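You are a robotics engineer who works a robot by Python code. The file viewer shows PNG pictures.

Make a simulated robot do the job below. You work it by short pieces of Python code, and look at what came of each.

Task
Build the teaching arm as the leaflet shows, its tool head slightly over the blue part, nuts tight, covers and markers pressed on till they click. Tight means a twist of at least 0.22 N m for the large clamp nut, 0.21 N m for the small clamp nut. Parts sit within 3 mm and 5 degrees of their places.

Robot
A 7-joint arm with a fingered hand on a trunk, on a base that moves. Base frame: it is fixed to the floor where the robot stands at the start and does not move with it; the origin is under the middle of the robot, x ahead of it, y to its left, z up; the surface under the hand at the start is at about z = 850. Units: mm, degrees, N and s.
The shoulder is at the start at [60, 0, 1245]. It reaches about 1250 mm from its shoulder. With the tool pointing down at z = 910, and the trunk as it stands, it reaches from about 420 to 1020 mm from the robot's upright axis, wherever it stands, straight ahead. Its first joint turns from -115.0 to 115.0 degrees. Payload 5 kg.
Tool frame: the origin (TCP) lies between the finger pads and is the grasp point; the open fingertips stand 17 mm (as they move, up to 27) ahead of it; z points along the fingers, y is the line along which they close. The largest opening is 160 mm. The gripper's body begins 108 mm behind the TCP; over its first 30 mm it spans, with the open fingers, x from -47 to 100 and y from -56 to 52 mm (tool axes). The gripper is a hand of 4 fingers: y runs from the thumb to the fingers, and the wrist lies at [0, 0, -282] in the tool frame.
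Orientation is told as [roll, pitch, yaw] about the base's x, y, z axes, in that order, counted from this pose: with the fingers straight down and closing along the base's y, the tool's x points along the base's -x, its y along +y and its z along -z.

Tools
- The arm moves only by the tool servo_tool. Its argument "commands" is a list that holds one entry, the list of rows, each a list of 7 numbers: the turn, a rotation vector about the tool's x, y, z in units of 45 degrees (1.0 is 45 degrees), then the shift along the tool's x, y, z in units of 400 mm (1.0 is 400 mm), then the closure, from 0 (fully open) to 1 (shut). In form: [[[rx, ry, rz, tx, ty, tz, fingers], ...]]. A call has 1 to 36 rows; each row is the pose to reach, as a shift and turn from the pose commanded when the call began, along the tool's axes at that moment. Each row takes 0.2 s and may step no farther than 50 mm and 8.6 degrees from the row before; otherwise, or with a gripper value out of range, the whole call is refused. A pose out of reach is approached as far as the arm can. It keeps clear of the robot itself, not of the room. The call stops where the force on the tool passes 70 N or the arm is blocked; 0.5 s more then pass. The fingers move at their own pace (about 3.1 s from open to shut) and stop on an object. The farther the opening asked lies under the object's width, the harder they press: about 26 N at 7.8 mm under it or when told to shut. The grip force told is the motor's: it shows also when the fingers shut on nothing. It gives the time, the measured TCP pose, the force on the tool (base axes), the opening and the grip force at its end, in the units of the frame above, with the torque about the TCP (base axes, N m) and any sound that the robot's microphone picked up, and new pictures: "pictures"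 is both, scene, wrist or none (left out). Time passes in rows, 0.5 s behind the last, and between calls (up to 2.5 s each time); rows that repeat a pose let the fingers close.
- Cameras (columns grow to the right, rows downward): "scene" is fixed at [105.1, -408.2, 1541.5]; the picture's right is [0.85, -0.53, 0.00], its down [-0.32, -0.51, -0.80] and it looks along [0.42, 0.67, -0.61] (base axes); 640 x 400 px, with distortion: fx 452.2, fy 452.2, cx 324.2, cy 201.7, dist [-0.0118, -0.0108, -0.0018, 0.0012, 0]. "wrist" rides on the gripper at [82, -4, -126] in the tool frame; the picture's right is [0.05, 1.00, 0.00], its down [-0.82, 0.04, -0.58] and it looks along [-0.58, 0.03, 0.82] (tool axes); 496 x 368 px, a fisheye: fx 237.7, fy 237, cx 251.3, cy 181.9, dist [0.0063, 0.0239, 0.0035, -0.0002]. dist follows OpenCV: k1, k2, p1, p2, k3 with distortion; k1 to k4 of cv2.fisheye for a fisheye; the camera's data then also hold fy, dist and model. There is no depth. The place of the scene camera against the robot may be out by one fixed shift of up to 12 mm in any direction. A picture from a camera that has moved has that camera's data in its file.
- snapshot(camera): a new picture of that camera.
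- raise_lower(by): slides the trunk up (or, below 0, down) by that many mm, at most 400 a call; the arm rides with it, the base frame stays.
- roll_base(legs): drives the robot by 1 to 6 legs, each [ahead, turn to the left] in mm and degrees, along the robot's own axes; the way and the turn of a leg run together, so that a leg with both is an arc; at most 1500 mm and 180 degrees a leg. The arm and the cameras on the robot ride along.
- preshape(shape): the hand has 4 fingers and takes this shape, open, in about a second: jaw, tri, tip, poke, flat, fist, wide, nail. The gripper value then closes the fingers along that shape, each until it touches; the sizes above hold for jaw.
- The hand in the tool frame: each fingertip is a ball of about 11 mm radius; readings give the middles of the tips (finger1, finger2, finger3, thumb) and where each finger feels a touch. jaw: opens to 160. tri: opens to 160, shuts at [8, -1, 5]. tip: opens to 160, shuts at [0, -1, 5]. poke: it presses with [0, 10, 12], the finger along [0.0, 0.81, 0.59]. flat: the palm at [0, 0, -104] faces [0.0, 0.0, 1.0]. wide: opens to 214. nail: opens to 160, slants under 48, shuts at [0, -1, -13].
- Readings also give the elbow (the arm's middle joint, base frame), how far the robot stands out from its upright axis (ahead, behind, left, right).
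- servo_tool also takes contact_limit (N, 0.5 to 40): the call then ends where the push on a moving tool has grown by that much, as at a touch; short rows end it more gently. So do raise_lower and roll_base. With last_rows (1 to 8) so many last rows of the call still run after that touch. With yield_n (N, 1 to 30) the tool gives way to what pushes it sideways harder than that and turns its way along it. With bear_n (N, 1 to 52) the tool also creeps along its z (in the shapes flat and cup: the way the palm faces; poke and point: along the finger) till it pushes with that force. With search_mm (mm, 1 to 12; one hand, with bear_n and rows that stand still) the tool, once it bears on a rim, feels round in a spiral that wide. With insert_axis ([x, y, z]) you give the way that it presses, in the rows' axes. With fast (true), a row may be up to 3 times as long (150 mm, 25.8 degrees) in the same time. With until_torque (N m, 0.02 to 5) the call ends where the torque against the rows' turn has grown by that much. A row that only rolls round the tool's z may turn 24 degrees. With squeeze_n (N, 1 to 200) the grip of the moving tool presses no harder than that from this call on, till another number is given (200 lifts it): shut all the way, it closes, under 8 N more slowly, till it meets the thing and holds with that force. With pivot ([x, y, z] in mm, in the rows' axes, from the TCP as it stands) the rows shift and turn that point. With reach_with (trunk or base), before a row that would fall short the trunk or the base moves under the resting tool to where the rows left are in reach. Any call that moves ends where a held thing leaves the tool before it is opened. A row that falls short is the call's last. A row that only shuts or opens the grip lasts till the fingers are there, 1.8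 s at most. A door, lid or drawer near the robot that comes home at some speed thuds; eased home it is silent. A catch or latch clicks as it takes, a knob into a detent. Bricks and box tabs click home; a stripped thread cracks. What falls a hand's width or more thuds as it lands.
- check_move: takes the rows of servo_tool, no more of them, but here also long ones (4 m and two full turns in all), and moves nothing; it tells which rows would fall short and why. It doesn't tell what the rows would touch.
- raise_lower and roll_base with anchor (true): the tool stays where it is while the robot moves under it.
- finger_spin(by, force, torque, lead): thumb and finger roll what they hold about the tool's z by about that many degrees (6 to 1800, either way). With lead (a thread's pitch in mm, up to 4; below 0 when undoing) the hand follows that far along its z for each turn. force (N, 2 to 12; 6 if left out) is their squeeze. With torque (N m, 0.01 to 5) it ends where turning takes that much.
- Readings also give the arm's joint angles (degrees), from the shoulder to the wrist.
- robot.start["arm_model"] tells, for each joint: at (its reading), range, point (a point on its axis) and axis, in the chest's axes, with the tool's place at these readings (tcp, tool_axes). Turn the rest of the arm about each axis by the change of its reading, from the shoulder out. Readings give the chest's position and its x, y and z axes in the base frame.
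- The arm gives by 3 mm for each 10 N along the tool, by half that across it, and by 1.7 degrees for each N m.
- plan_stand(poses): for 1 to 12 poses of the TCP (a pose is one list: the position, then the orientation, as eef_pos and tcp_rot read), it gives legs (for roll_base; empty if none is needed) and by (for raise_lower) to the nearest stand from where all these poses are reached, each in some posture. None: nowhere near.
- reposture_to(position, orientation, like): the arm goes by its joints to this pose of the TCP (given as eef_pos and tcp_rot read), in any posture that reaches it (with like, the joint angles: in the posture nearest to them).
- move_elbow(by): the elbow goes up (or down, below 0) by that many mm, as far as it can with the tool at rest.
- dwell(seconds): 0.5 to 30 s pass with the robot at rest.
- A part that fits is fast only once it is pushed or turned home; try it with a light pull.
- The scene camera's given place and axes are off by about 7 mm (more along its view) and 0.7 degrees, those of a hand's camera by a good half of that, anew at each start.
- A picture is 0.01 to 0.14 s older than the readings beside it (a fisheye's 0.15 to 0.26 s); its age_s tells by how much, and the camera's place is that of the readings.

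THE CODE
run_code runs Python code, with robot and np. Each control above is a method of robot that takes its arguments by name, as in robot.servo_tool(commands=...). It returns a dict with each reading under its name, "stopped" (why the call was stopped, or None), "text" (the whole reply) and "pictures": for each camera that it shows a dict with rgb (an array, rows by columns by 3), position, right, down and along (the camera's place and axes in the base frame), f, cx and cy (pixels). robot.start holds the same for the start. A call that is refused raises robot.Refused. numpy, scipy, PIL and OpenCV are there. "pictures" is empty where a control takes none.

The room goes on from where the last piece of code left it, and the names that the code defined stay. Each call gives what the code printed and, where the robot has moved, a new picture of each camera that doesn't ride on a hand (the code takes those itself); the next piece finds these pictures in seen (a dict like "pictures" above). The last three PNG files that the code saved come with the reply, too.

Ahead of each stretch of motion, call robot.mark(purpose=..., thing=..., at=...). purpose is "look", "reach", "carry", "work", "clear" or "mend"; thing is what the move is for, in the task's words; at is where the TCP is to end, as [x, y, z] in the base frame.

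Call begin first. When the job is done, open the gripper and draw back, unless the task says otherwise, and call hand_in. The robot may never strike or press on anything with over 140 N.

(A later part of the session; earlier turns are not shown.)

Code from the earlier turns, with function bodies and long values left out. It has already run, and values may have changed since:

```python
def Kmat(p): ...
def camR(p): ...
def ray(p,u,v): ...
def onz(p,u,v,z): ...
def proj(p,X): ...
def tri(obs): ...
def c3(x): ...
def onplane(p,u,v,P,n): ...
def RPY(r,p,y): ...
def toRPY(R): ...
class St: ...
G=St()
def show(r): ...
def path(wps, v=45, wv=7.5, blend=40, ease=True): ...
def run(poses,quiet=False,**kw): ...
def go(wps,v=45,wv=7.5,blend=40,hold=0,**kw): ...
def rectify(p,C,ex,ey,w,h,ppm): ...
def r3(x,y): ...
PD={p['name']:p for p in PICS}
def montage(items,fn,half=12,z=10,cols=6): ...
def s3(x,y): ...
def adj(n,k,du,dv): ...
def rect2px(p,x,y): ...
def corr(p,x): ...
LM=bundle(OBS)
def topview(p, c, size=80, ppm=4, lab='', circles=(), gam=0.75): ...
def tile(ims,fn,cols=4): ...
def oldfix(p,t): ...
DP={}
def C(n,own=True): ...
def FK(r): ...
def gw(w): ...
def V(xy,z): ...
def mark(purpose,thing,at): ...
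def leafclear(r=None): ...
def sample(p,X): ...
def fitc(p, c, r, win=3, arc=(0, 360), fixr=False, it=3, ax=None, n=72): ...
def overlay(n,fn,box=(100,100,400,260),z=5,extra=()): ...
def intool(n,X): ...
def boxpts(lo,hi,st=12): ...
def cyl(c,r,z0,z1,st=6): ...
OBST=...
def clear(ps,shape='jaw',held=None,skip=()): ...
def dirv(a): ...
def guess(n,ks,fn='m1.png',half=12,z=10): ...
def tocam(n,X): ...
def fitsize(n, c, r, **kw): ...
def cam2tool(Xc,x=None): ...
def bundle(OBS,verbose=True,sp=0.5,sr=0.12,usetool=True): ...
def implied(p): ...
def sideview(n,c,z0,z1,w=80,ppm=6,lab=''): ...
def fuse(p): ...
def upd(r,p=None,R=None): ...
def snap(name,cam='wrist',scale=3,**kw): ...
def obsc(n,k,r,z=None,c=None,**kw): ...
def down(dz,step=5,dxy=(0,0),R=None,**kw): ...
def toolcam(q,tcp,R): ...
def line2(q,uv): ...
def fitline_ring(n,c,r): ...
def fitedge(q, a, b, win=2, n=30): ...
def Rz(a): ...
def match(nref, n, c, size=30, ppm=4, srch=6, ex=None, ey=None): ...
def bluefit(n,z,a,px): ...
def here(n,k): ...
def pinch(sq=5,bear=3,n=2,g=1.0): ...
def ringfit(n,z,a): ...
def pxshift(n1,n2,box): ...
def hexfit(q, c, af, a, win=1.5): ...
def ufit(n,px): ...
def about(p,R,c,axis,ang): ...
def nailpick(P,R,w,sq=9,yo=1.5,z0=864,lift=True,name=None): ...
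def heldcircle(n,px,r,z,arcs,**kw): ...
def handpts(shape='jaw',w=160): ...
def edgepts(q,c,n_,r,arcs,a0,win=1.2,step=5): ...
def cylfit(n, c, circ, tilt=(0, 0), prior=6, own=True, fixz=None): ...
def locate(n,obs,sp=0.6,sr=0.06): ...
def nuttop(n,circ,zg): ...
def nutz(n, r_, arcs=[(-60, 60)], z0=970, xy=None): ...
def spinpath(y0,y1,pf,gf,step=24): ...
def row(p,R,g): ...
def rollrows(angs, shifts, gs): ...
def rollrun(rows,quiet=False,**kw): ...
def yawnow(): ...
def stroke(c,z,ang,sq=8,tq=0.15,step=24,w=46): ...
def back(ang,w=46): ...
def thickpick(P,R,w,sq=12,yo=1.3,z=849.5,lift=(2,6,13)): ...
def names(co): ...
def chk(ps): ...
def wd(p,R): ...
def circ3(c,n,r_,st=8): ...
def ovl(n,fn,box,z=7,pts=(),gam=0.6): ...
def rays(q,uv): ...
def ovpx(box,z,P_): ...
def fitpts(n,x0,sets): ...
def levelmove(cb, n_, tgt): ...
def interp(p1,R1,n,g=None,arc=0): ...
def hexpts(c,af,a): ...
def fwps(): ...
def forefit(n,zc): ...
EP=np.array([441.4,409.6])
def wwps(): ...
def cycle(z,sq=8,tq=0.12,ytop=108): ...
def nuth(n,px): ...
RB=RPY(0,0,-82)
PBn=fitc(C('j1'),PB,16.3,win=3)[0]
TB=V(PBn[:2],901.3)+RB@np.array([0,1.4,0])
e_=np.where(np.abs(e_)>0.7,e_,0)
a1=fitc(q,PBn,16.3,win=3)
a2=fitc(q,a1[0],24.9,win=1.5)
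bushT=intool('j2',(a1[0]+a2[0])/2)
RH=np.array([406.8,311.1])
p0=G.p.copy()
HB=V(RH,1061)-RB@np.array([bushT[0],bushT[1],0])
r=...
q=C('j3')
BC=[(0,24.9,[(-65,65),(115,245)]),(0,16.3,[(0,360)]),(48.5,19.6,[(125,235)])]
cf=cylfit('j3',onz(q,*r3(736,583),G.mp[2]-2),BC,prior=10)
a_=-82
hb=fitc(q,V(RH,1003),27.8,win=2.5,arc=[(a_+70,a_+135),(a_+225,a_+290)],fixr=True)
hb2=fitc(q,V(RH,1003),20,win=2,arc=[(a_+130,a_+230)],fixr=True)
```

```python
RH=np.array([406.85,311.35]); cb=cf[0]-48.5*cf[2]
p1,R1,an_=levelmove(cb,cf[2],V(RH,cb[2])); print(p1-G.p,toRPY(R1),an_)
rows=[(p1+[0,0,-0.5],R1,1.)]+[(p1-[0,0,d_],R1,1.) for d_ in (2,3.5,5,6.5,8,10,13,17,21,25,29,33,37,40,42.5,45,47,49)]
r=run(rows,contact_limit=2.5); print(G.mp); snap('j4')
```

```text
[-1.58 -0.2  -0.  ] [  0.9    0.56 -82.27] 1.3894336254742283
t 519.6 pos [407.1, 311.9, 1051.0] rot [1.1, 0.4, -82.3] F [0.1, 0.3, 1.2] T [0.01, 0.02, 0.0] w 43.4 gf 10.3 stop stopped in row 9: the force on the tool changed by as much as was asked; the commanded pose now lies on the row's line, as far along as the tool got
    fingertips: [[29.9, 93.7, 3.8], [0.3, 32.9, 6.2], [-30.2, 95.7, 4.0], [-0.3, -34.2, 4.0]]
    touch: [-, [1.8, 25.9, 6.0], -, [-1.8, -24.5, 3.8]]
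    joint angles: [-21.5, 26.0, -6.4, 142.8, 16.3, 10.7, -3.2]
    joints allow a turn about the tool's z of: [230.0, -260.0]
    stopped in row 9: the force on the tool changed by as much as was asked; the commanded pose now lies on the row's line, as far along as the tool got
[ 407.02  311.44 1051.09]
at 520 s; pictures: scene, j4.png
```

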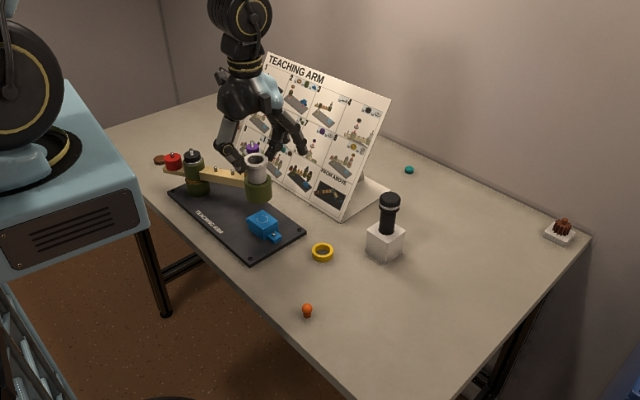

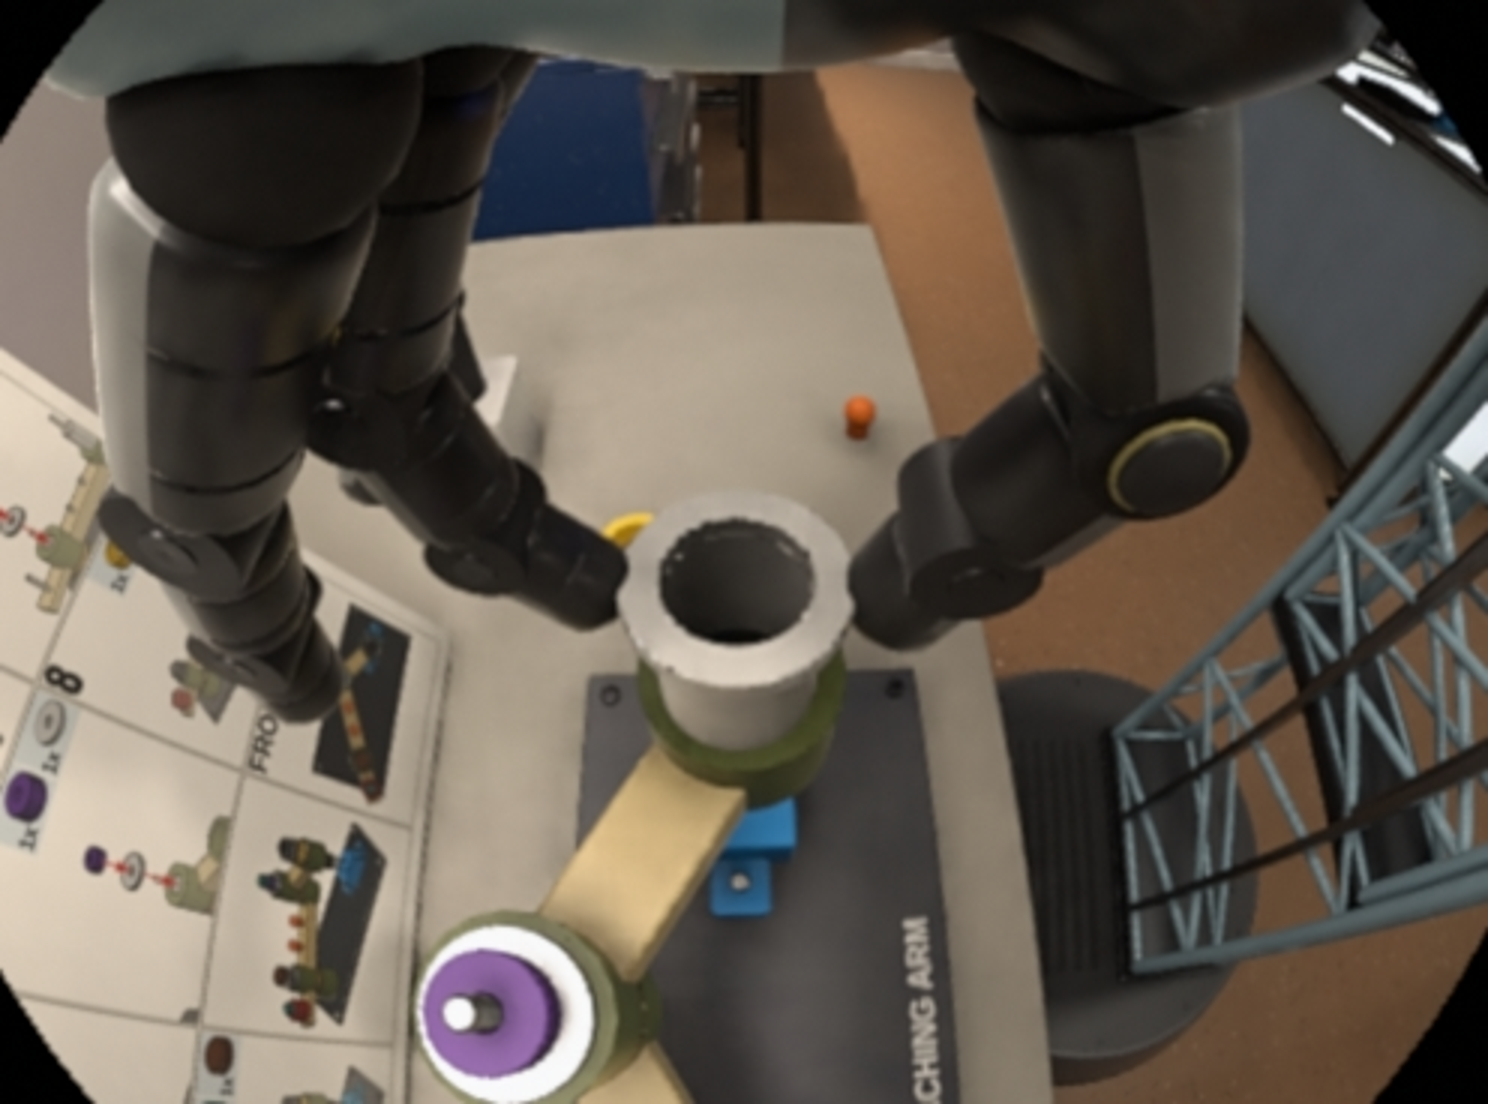

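```python
locate('j4',{'sc3':r3(611,695),'sc4':r3(895,688),'pin1':r3(741,881),'or2':r3(860,410),'estud':r3(459,1013)})
q=C('j4'); print(G.mp)
cf=cylfit('j4',onz(q,*r3(736,581),G.mp[2]-3),BC[:2],prior=10,fixz=G.mp[2]+DP['j4'][2]-3.3); print(cf,intool('j4',cf[0]),cf[0]-48.5*cf[2])
hb=fitc(q,V(RH,1003),27.8,win=2.5,arc=[(a_+70,a_+135),(a_+225,a_+290)],fixr=True); hb2=fitc(q,V(RH,1003),19.7,win=1.5,arc=[(a_+110,a_+250)],fixr=True); print(hb,hb2)
snap('j4s','scene',0)
ovl('j4','ov.png',(195,80,305,215),8,[np.r_[circ3(cf[0],cf[2],24.9),circ3(cf[0],cf[2],16.3)],np.r_[circ3(cf[0]-48.5*cf[2],cf[2],16.3),circ3(cf[0]-45*cf[2],cf[2],19.6)],np.r_[circ3(V(RH,1003),[0,0,1],27.8),circ3(V(RH,1003),[0,0,1],20)]])
tile([sideview('j4s',V(RH,1030),950,1080,w=90,ppm=6)],'sv.png')
```

```text
DP [-0.33 -1.28  0.33  0.    0.1  -0.01] {'sc3': np.float64(0.7), 'sc4': np.float64(0.1), 'pin1': np.float64(0.8), 'or2': np.float64(0.2), 'estud': np.float64(0.9)}
[ 406.3   311.89 1051.17]
(array([ 407.27,  311.88, 1048.2 ]), array([0.76, 2.06]), array([-0.01, -0.04,  1.  ]), 0.23) [-0.16  0.91  2.99] [407.68 313.69 999.73]
(array([ 406.68,  311.59, 1003.  ]), 27.8, 0.18) (array([ 407.64,  314.27, 1003.  ]), 19.7, 0.03)
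at 520 s; pictures: ov.png, sv.png
```

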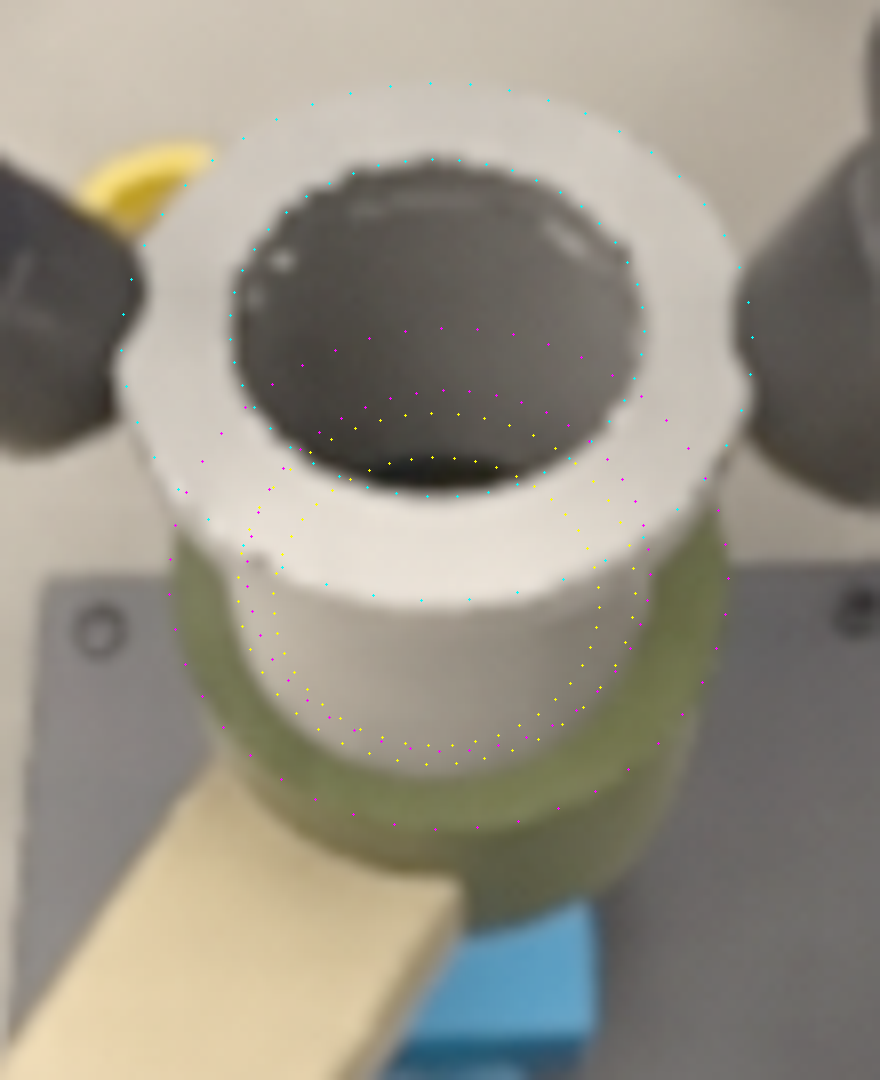

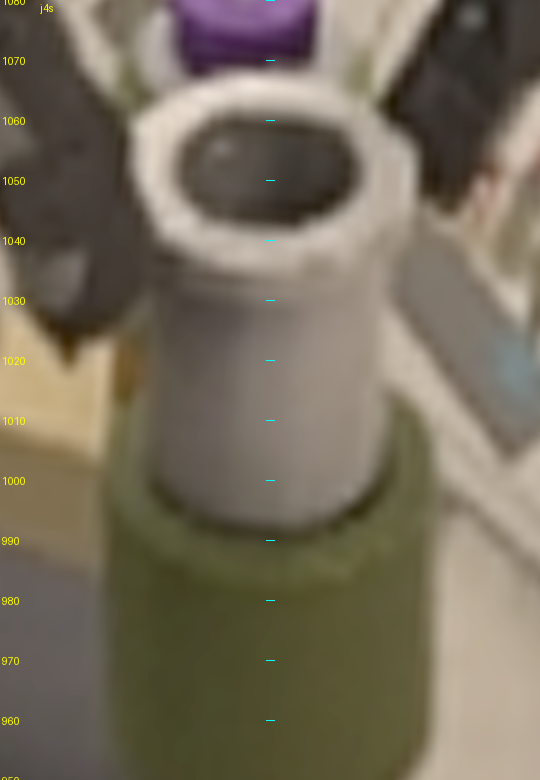

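```python
p0=G.p.copy(); R1=G.R.copy()
pa,Ra=about(p0,R1,p0+[0,0,-3],[1,0,0],-1.0); pa=pa+[-0.6,-1.6,0]
print(Ra@R1.T@np.array([0,0,-48.]))
r=run([(p0+[0,0,1.6],R1,1.),(pa+[0,0,2.2],Ra,1.),(pa+[0,0,2.2],Ra,1.),(pa+[0,0,2.2],Ra,1.)]); snap('j5'); snap('j5s','scene',0)
tile([sideview(n_,V(RH,1030),970,1080,w=80,ppm=6) for n_ in ('j3s','j4s','j5s')],'sv.png')
```

```text
[ -0.    -0.84 -47.99]
t 520.5 pos [405.4, 309.9, 1052.8] rot [1.0, -0.3, -82.4] F [0.2, 0.3, -0.1] T [0.05, -0.01, -0.03] w 43.4 gf 10.4 stop None
    mean force: [0.48, -0.16, -0.28]
    fingertips: [[29.9, 93.7, 3.8], [0.3, 32.9, 6.2], [-30.2, 95.7, 4.0], [-0.3, -34.2, 4.0]]
    touch: [-, [1.7, 25.5, 5.5], -, [-2.5, -23.9, 4.1]]
    joint angles: [-23.4, 25.7, -8.0, 143.0, 15.7, 10.9, -2.2]
    joints allow a turn about the tool's z of: [230.0, -250.0]
at 521 s; pictures: scene, j5.png, sv.png
```

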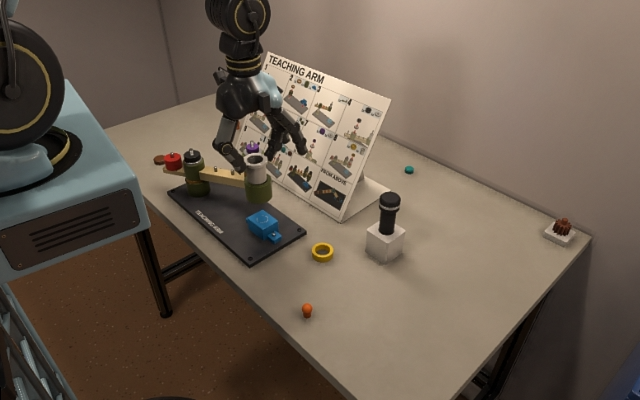

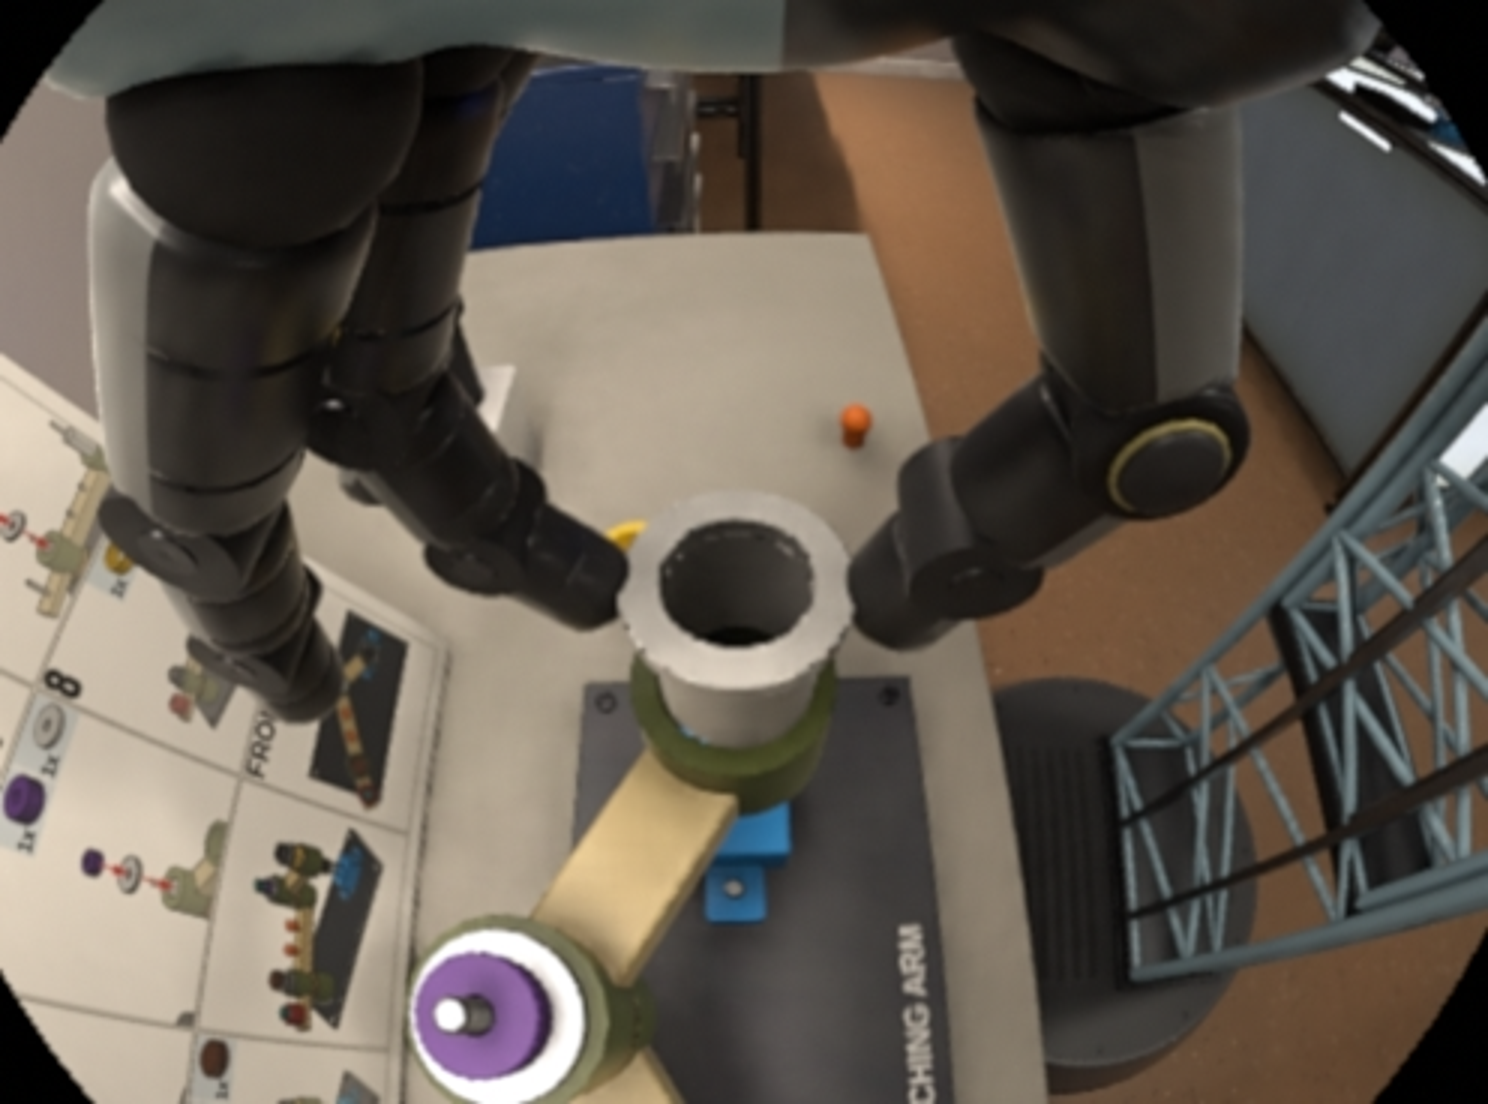

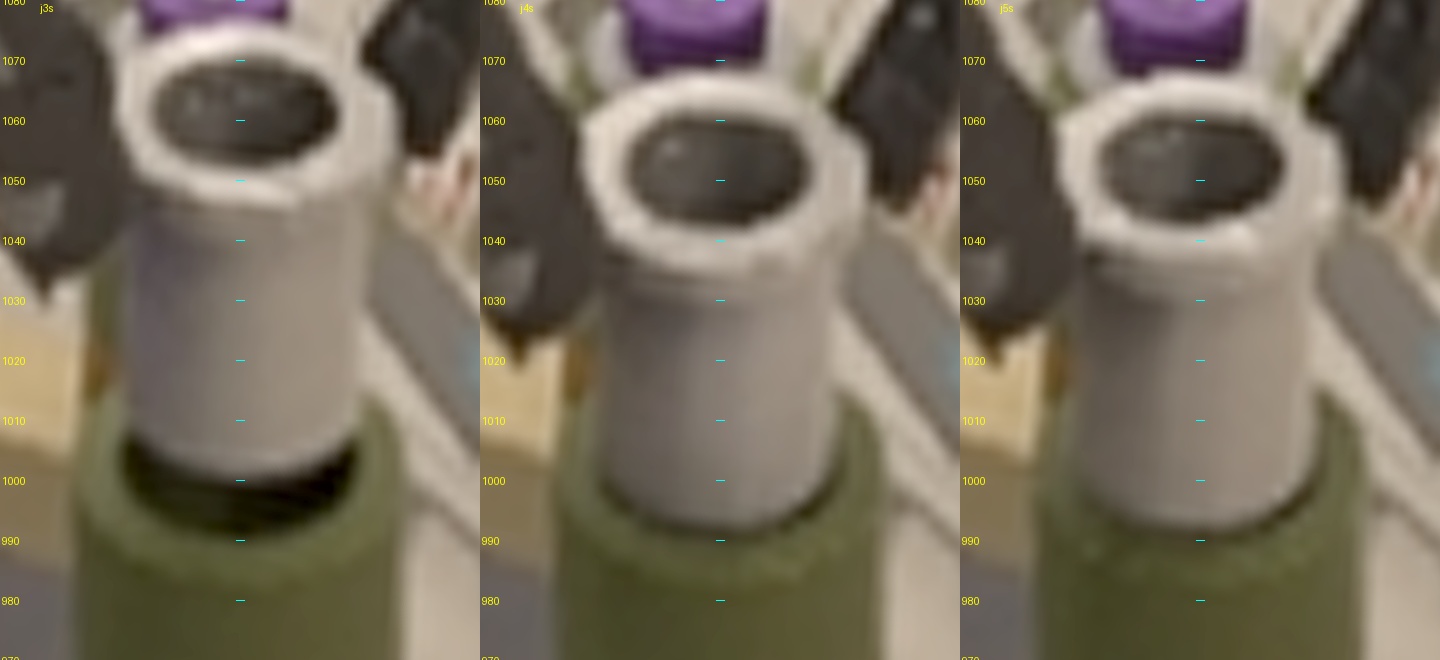

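```python
locate('j5',{'sc3':r3(606,703),'sc4':r3(889,695),'pin1':r3(734,887),'or2':r3(856,419),'estud':r3(451,1015)})
q=C('j5'); qs=C('j5s')
hbw=fitc(q,V(RH,1003),27.8,win=2.5,arc=[(a_+70,a_+135),(a_+225,a_+290)],fixr=True)[0]
hbs=fitc(C('j3s'),V(RH,1003),20,win=3,arc=[(180,310)],fixr=True)[0]; print(hbw,hbs)
bw=fitc(q,V(RH,1003),19.6,win=1.5,arc=[(a_+105,a_+255)],fixr=True); bs=fitc(qs,hbs,19.6,win=1.5,arc=[(180,310)],fixr=True); print(bw,bs)
dw=bw[0]-hbw; ds=bs[0]-hbs
uw=(bw[0]-q['position']); uw/=-uw[2]; us=(bs[0]-qs['position']); us/=-us[2]
# true offset o, height h: apparent = o + h*u
A=np.array([[1,0,uw[0]],[0,1,uw[1]],[1,0,us[0]],[0,1,us[1]]]); print(np.linalg.lstsq(A,np.r_[dw[:2],ds[:2]],rcond=None)[:2],dw,ds)
tile([topview(q,hbw,size=70,ppm=9,circles=(20,27.8)),topview(qs,hbs,size=70,ppm=9,circles=(20,27.8))],'tv.png')
```

```text
DP [-1.21 -1.93 -0.08  0.01  0.04 -0.02] {'sc3': np.float64(0.7), 'sc4': np.float64(0.2), 'pin1': np.float64(0.5), 'or2': np.float64(0.3), 'estud': np.float64(0.6)}
[ 406.8   311.36 1003.  ] [ 407.01  312.33 1003.  ]
(array([ 405.75,  312.02, 1003.  ]), 19.6, 0.14) (array([ 408.28,  315.4 , 1003.  ]), 19.6, 0.29)
(array([-0.39,  1.18,  1.52]), array([1.4])) [-1.05  0.66  0.  ] [1.27 3.06 0.  ]
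at 521 s; pictures: tv.png
```

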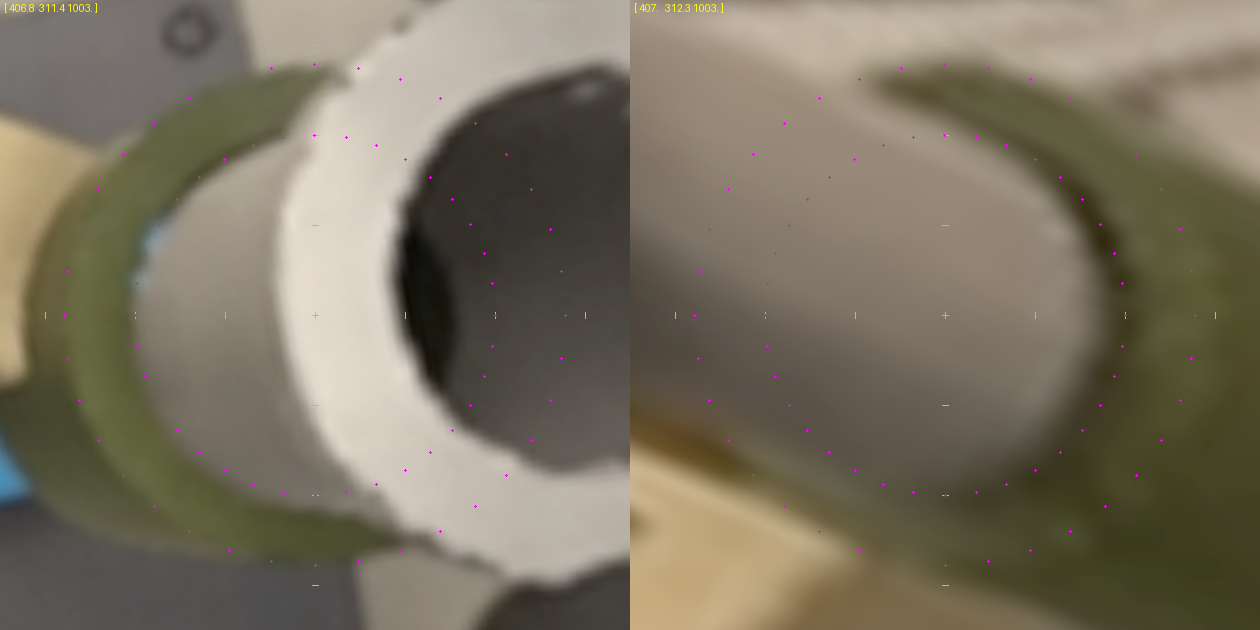

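```python
p1=G.p+[0.9,-1.0,0]; R1=G.R.copy()
rows=[(p1+[0,0,0.2],R1,1.)]+[(p1-[0,0,d_],R1,1.) for d_ in (0.5,1.5,2.7,4,6,9,13,17,21,25,29,32,34.5,37,39,41)]
r=run(rows,contact_limit=2.5); print(G.mp,G.mp-p1); snap('j6')
```

```text
t 524.8 pos [405.8, 310.5, 1013.6] rot [1.1, -0.2, -82.2] F [0.7, 0.1, 1.2] T [0.03, 0.01, 0.02] w 42.8 gf 10.3 stop stopped in row 17: the force on the tool changed by as much as was asked; the commanded pose now lies on the row's line, as far along as the tool got
    fingertips: [[29.9, 93.7, 3.8], [0.3, 32.9, 6.2], [-30.2, 95.7, 4.0], [-0.3, -34.2, 4.0]]
    touch: [-, [2.2, 26.2, 7.4], -, [-1.8, -23.7, 5.1]]
    joint angles: [-19.4, 31.6, -3.8, 142.5, 16.7, 5.1, -3.6]
    joints allow a turn about the tool's z of: [230.0, -260.0]
    stopped in row 17: the force on the tool changed by as much as was asked; the commanded pose now lies on the row's line, as far along as the tool got
[ 406.32  309.83 1013.37] [  0.02   0.33 -39.86]
at 525 s; pictures: scene, j6.png
```

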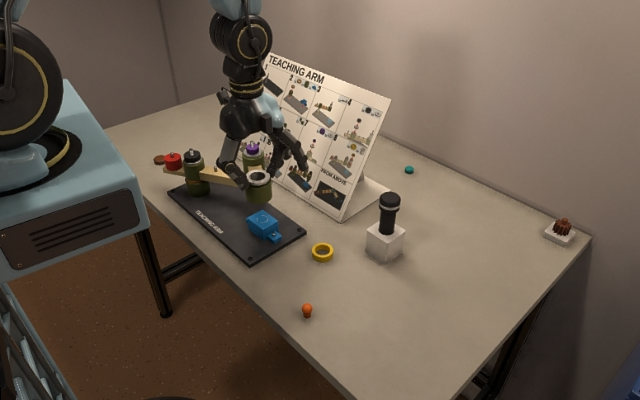

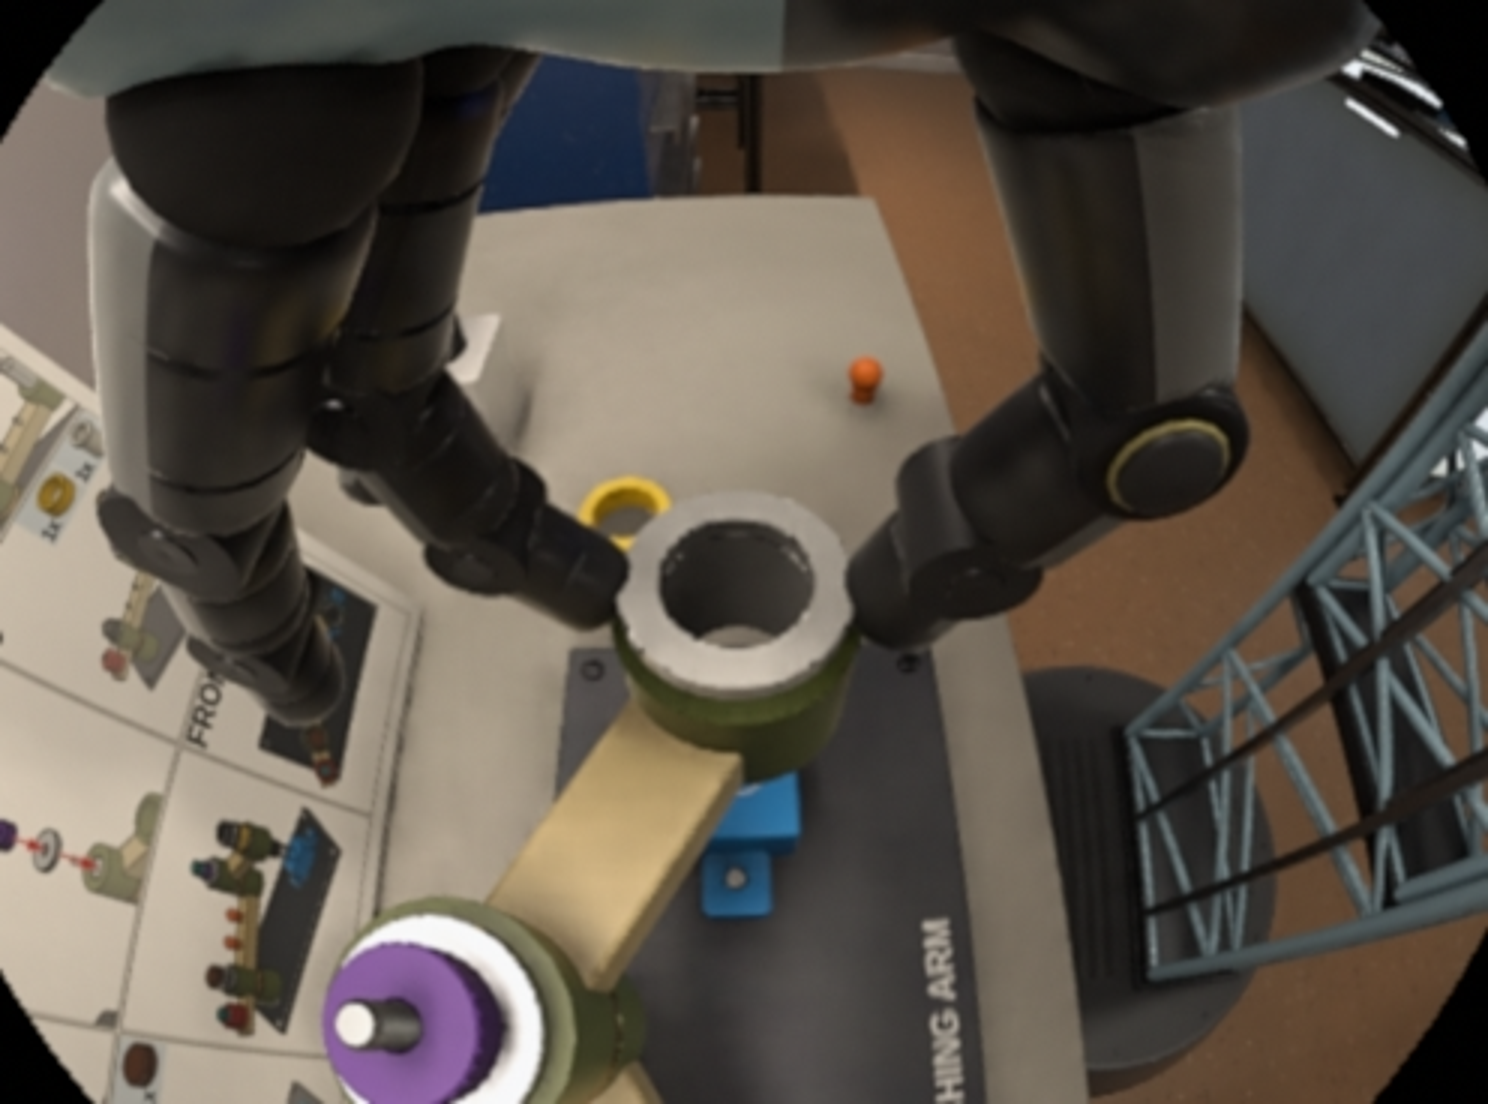

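```python
mark('work','forearm',G.p+2.5*dirv(-20))
p0=G.p.copy(); R1=G.R.copy(); u_=dirv(-20)
r=run([(p0+u_*d_+[0,0,0.7],R1,1.) for d_ in (0.7,1.4,2.1,2.7,3.2,3.2,3.2)],contact_limit=4); print(G.mp-p0); snap('j7')
def hubnow(n,obs):
    locate(n,{k:r3(*v) for k,v in obs.items()}); q=C(n); a_=toRPY(PD[n]['R'])[2]
    return q
```

```text
t 526.3 pos [409.0, 307.9, 1013.7] rot [1.0, -0.3, -82.3] F [-2.6, 0.8, 0.5] T [-0.03, 0.0, 0.05] w 42.7 gf 9.9 stop None
    mean force: [-1.56, 1.26, 0.27]
    fingertips: [[29.9, 93.7, 3.8], [0.0, 31.9, 5.3], [-30.2, 95.7, 4.0], [-0.3, -34.2, 4.0]]
    touch: [-, [1.9, 25.2, 6.7], -, [-1.8, -24.3, 5.7]]
    joint angles: [-19.2, 31.5, -4.0, 142.2, 16.5, 5.6, -3.7]
    joints allow a turn about the tool's z of: [230.0, -260.0]
[ 2.9  -2.25  0.45]
at 526 s; pictures: scene, j7.png
```

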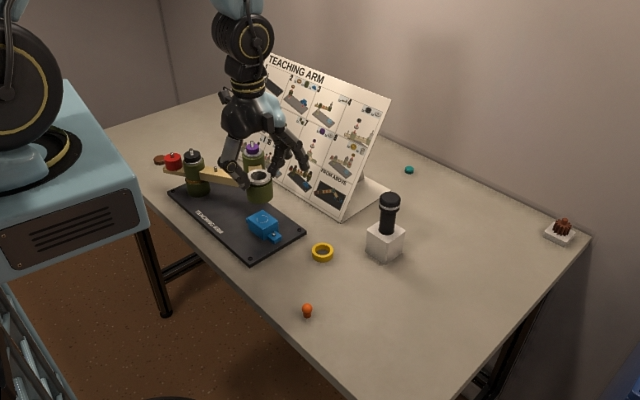

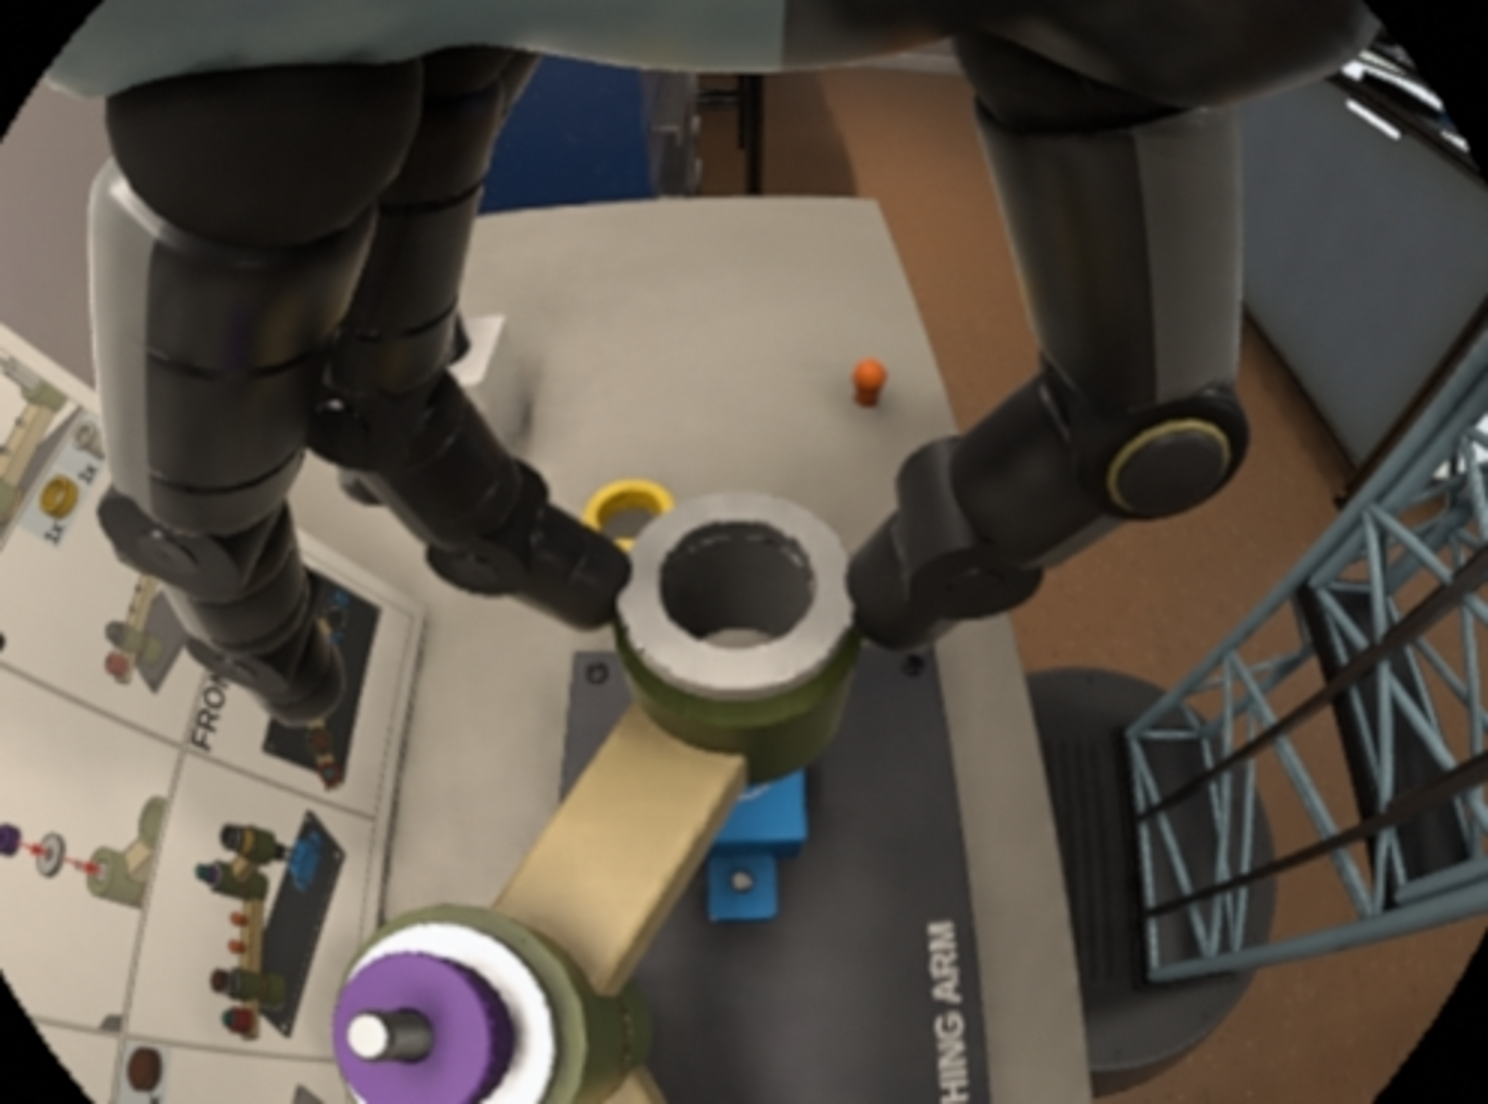

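```python
for n_,o_ in {'j6':{'sc3':(592,670),'sc4':(909,662),'pin1':(735,878),'or2':(866,373)},'j7':{'sc3':(597,673),'sc4':(914,664),'pin1':(741,881),'or2':(870,376)}}.items():
    q=hubnow(n_,o_); a_=-82
    print(fitc(q,V(RH,1003),27.8,win=3.5,arc=[(a_+95,a_+150),(a_+200,a_+265)],fixr=True),fitc(q,V(EP,1021.5),13.8,win=3,arc=[(a_+60,a_+130),(a_+230,a_+400)]), fitc(q,V(RH,1012),16.3,win=3.5))
```

```text
DP [-0.38 -0.24  0.33  0.02 -0.01  0.01] {'sc3': np.float64(0.3), 'sc4': np.float64(0.3), 'pin1': np.float64(0.1), 'or2': np.float64(0.4)}
(array([ 406.81,  311.03, 1003.  ]), 27.8, 0.13) (array([ 438.85,  408.44, 1021.5 ]), 13.88, 0.36) (array([ 407.12,  310.1 , 1012.  ]), 16.17, 0.17)
DP [-0.29 -0.54 -0.13  0.02 -0.   -0.01] {'sc3': np.float64(0.2), 'sc4': np.float64(0.6), 'pin1': np.float64(0.2), 'or2': np.float64(0.3)}
(array([ 407.12,  306.73, 1003.  ]), 27.8, 0.36) (array([ 439.51,  408.33, 1021.5 ]), 13.8, 0.42) (array([ 409.5 ,  309.04, 1012.  ]), 16.27, 0.11)
at 526 s; pictures: none, as the robot has not moved
```

```python
RH=np.array([409.0,310.1]); OBST['fore']=np.r_[cyl(RH,28,960,1003),cyl(RH,25,1003,1009),np.concatenate([cyl(EP+(RH-EP)*t,15,965,983) for t in (0.35,0.5,0.65)])]
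PY=np.array([488.5,184.8,867.3]); RY=RPY(0,0,-172); p0=G.p.copy(); R1=G.R.copy()
wps=[(p0+[0,0,40],R1,gw(66)),(V((440,240),1052),RPY(0,0,-128),gw(64)),(V((482,186),985),RPY(0,0,-165),gw(62)),(V(PY[:2],935),RY,gw(60)),(V(PY[:2],902),RY,gw(58))]
ps=path(wps,v=40,wv=8,blend=30)
for a,b,g_ in ps: print(a.round(0),toRPY(b)[2].round(0),round(wd(a,b)),clear([(a,b,g_)],'tip'))
chk(ps); print(clear([(V(PY[:2],868),RY,gw(58))],'tip'))
```

```text
[ 409.  309. 1035.] -82.0 393 {'leaflet': 104, 'link': 108, 'epost': 33, 'fore': 10}
[ 414.  297. 1051.] -87.0 394 {'leaflet': 107, 'epost': 54, 'fore': 27}
[ 418.  289. 1053.] -95.0 396 {'leaflet': 105, 'epost': 66, 'fore': 28}
[ 423.  278. 1053.] -103.0 398 {'leaflet': 104, 'tool': 112, 'epost': 82, 'fore': 29}
[ 428.  266. 1053.] -110.0 401 {'leaflet': 104, 'tool': 100, 'epost': 100, 'fore': 28}
[ 434.  255. 1051.] -118.0 405 {'leaflet': 109, 'tool': 95, 'epost': 106, 'fore': 27}
[ 440.  244. 1047.] -126.0 410 {'tool': 86, 'epost': 103, 'fore': 24}
[ 447.  231. 1040.] -134.0 416 {'tool': 70, 'epost': 102, 'fore': 16}
[ 456.  220. 1027.] -142.0 424 {'tool': 52, 'blue': 115, 'epost': 99, 'fore': 7}
[ 465.  208. 1012.] -150.0 433 {'tool': 40, 'blue': 102, 'epost': 97, 'fore': 19}
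[473. 197. 998.] -158.0 443 {'tool': 40, 'blue': 91, 'epost': 102, 'yellow': 114, 'plate': 119, 'fore': 18}
[480. 190. 983.] -165.0 451 {'leaflet': 113, 'tool': 45, 'blue': 81, 'epost': 110, 'or2': 118, 'yellow': 99, 'plate': 104, 'fore': 23}
[487. 185. 945.] -171.0 467 {'leaflet': 90, 'tool': 38, 'blue': 57, 'epost': 116, 'or2': 94, 'yellow': 62, 'plate': 66, 'fore': 35, 'foot': 110}
[488. 185. 914.] -172.0 477 {'leaflet': 75, 'tool': 35, 'blue': 48, 'epost': 116, 'or2': 83, 'yellow': 31, 'plate': 36, 'fore': 37, 'foot': 89}
[488. 185. 902.] -172.0 481 {'leaflet': 69, 'tool': 34, 'blue': 40, 'epost': 116, 'or2': 81, 'yellow': 20, 'plate': 24, 'fore': 37, 'foot': 84}
every row is in reach
fingertips at the last pose, as now bent (base frame): [[532.0, 95.0, 898.0], [494.0, 152.0, 896.0], [473.0, 86.0, 898.0], [484.0, 218.0, 898.0]]
{'leaflet': 54, 'tool': 33, 'blue': 31, 'epost': 116, 'or2': 73, 'yellow': 6, 'plate': 9, 'fore': 37, 'foot': 78}
at 526 s; pictures: scene
```

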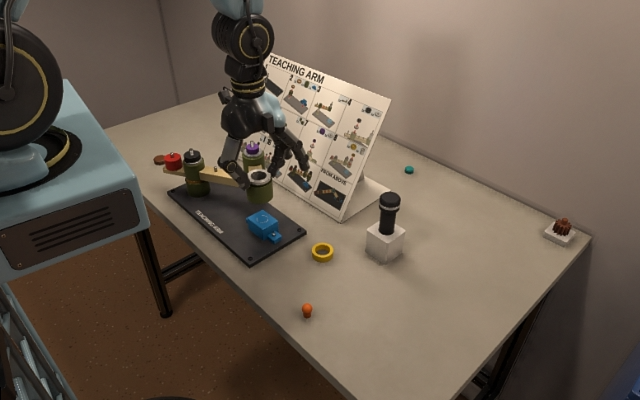

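```python
mark('clear','white bushing',p0+[0,0,40])
pr=p0+[-0.5,0.3,0]
r=run([(pr,R1,gw(64))]*3,quiet=True); print(r['grip_width'],r['text'] if 'sound' in r['text'] else ''); snap('j8')
mark('reach','yellow ring',V(PY[:2],869))
wps=[(p0+[0,0,44],R1,gw(64)),(V((448,228),1060),RPY(0,0,-130),gw(64)),(V((487,183),1012),RPY(0,0,-162),gw(62)),(V(PY[:2],940),RY,gw(60)),(V(PY[:2],902),RY,gw(58))]
ps=path(wps,v=40,wv=8,blend=30); print(clear(ps[1:],'tip'))
r=run(ps+[ps[-1]]*2); snap('k1')
```

```text
62.3 
{'leaflet': 69, 'tool': 34, 'blue': 40, 'epost': 56, 'or2': 81, 'yellow': 20, 'plate': 24, 'fore': 25, 'foot': 84}
t 531.9 pos [488.3, 184.3, 900.8] rot [0.3, 0.0, -171.5] F [0.1, 0.6, 0.5] T [0.01, -0.01, 0.02] w 57.7 gf 0.1 stop None
    mean force: [0.17, 0.0, 0.12]
    fingertips: [[29.7, 124.1, -13.3], [0.3, 38.2, 6.2], [-30.0, 123.6, -14.4], [-0.3, -41.8, 3.8]]
    joint angles: [1.5, 48.6, -1.8, 130.6, 53.7, 1.4, 29.8]
    joints allow a turn about the tool's z of: [250.0, -340.0]
at 532 s; pictures: scene, j8.png, k1.png
```

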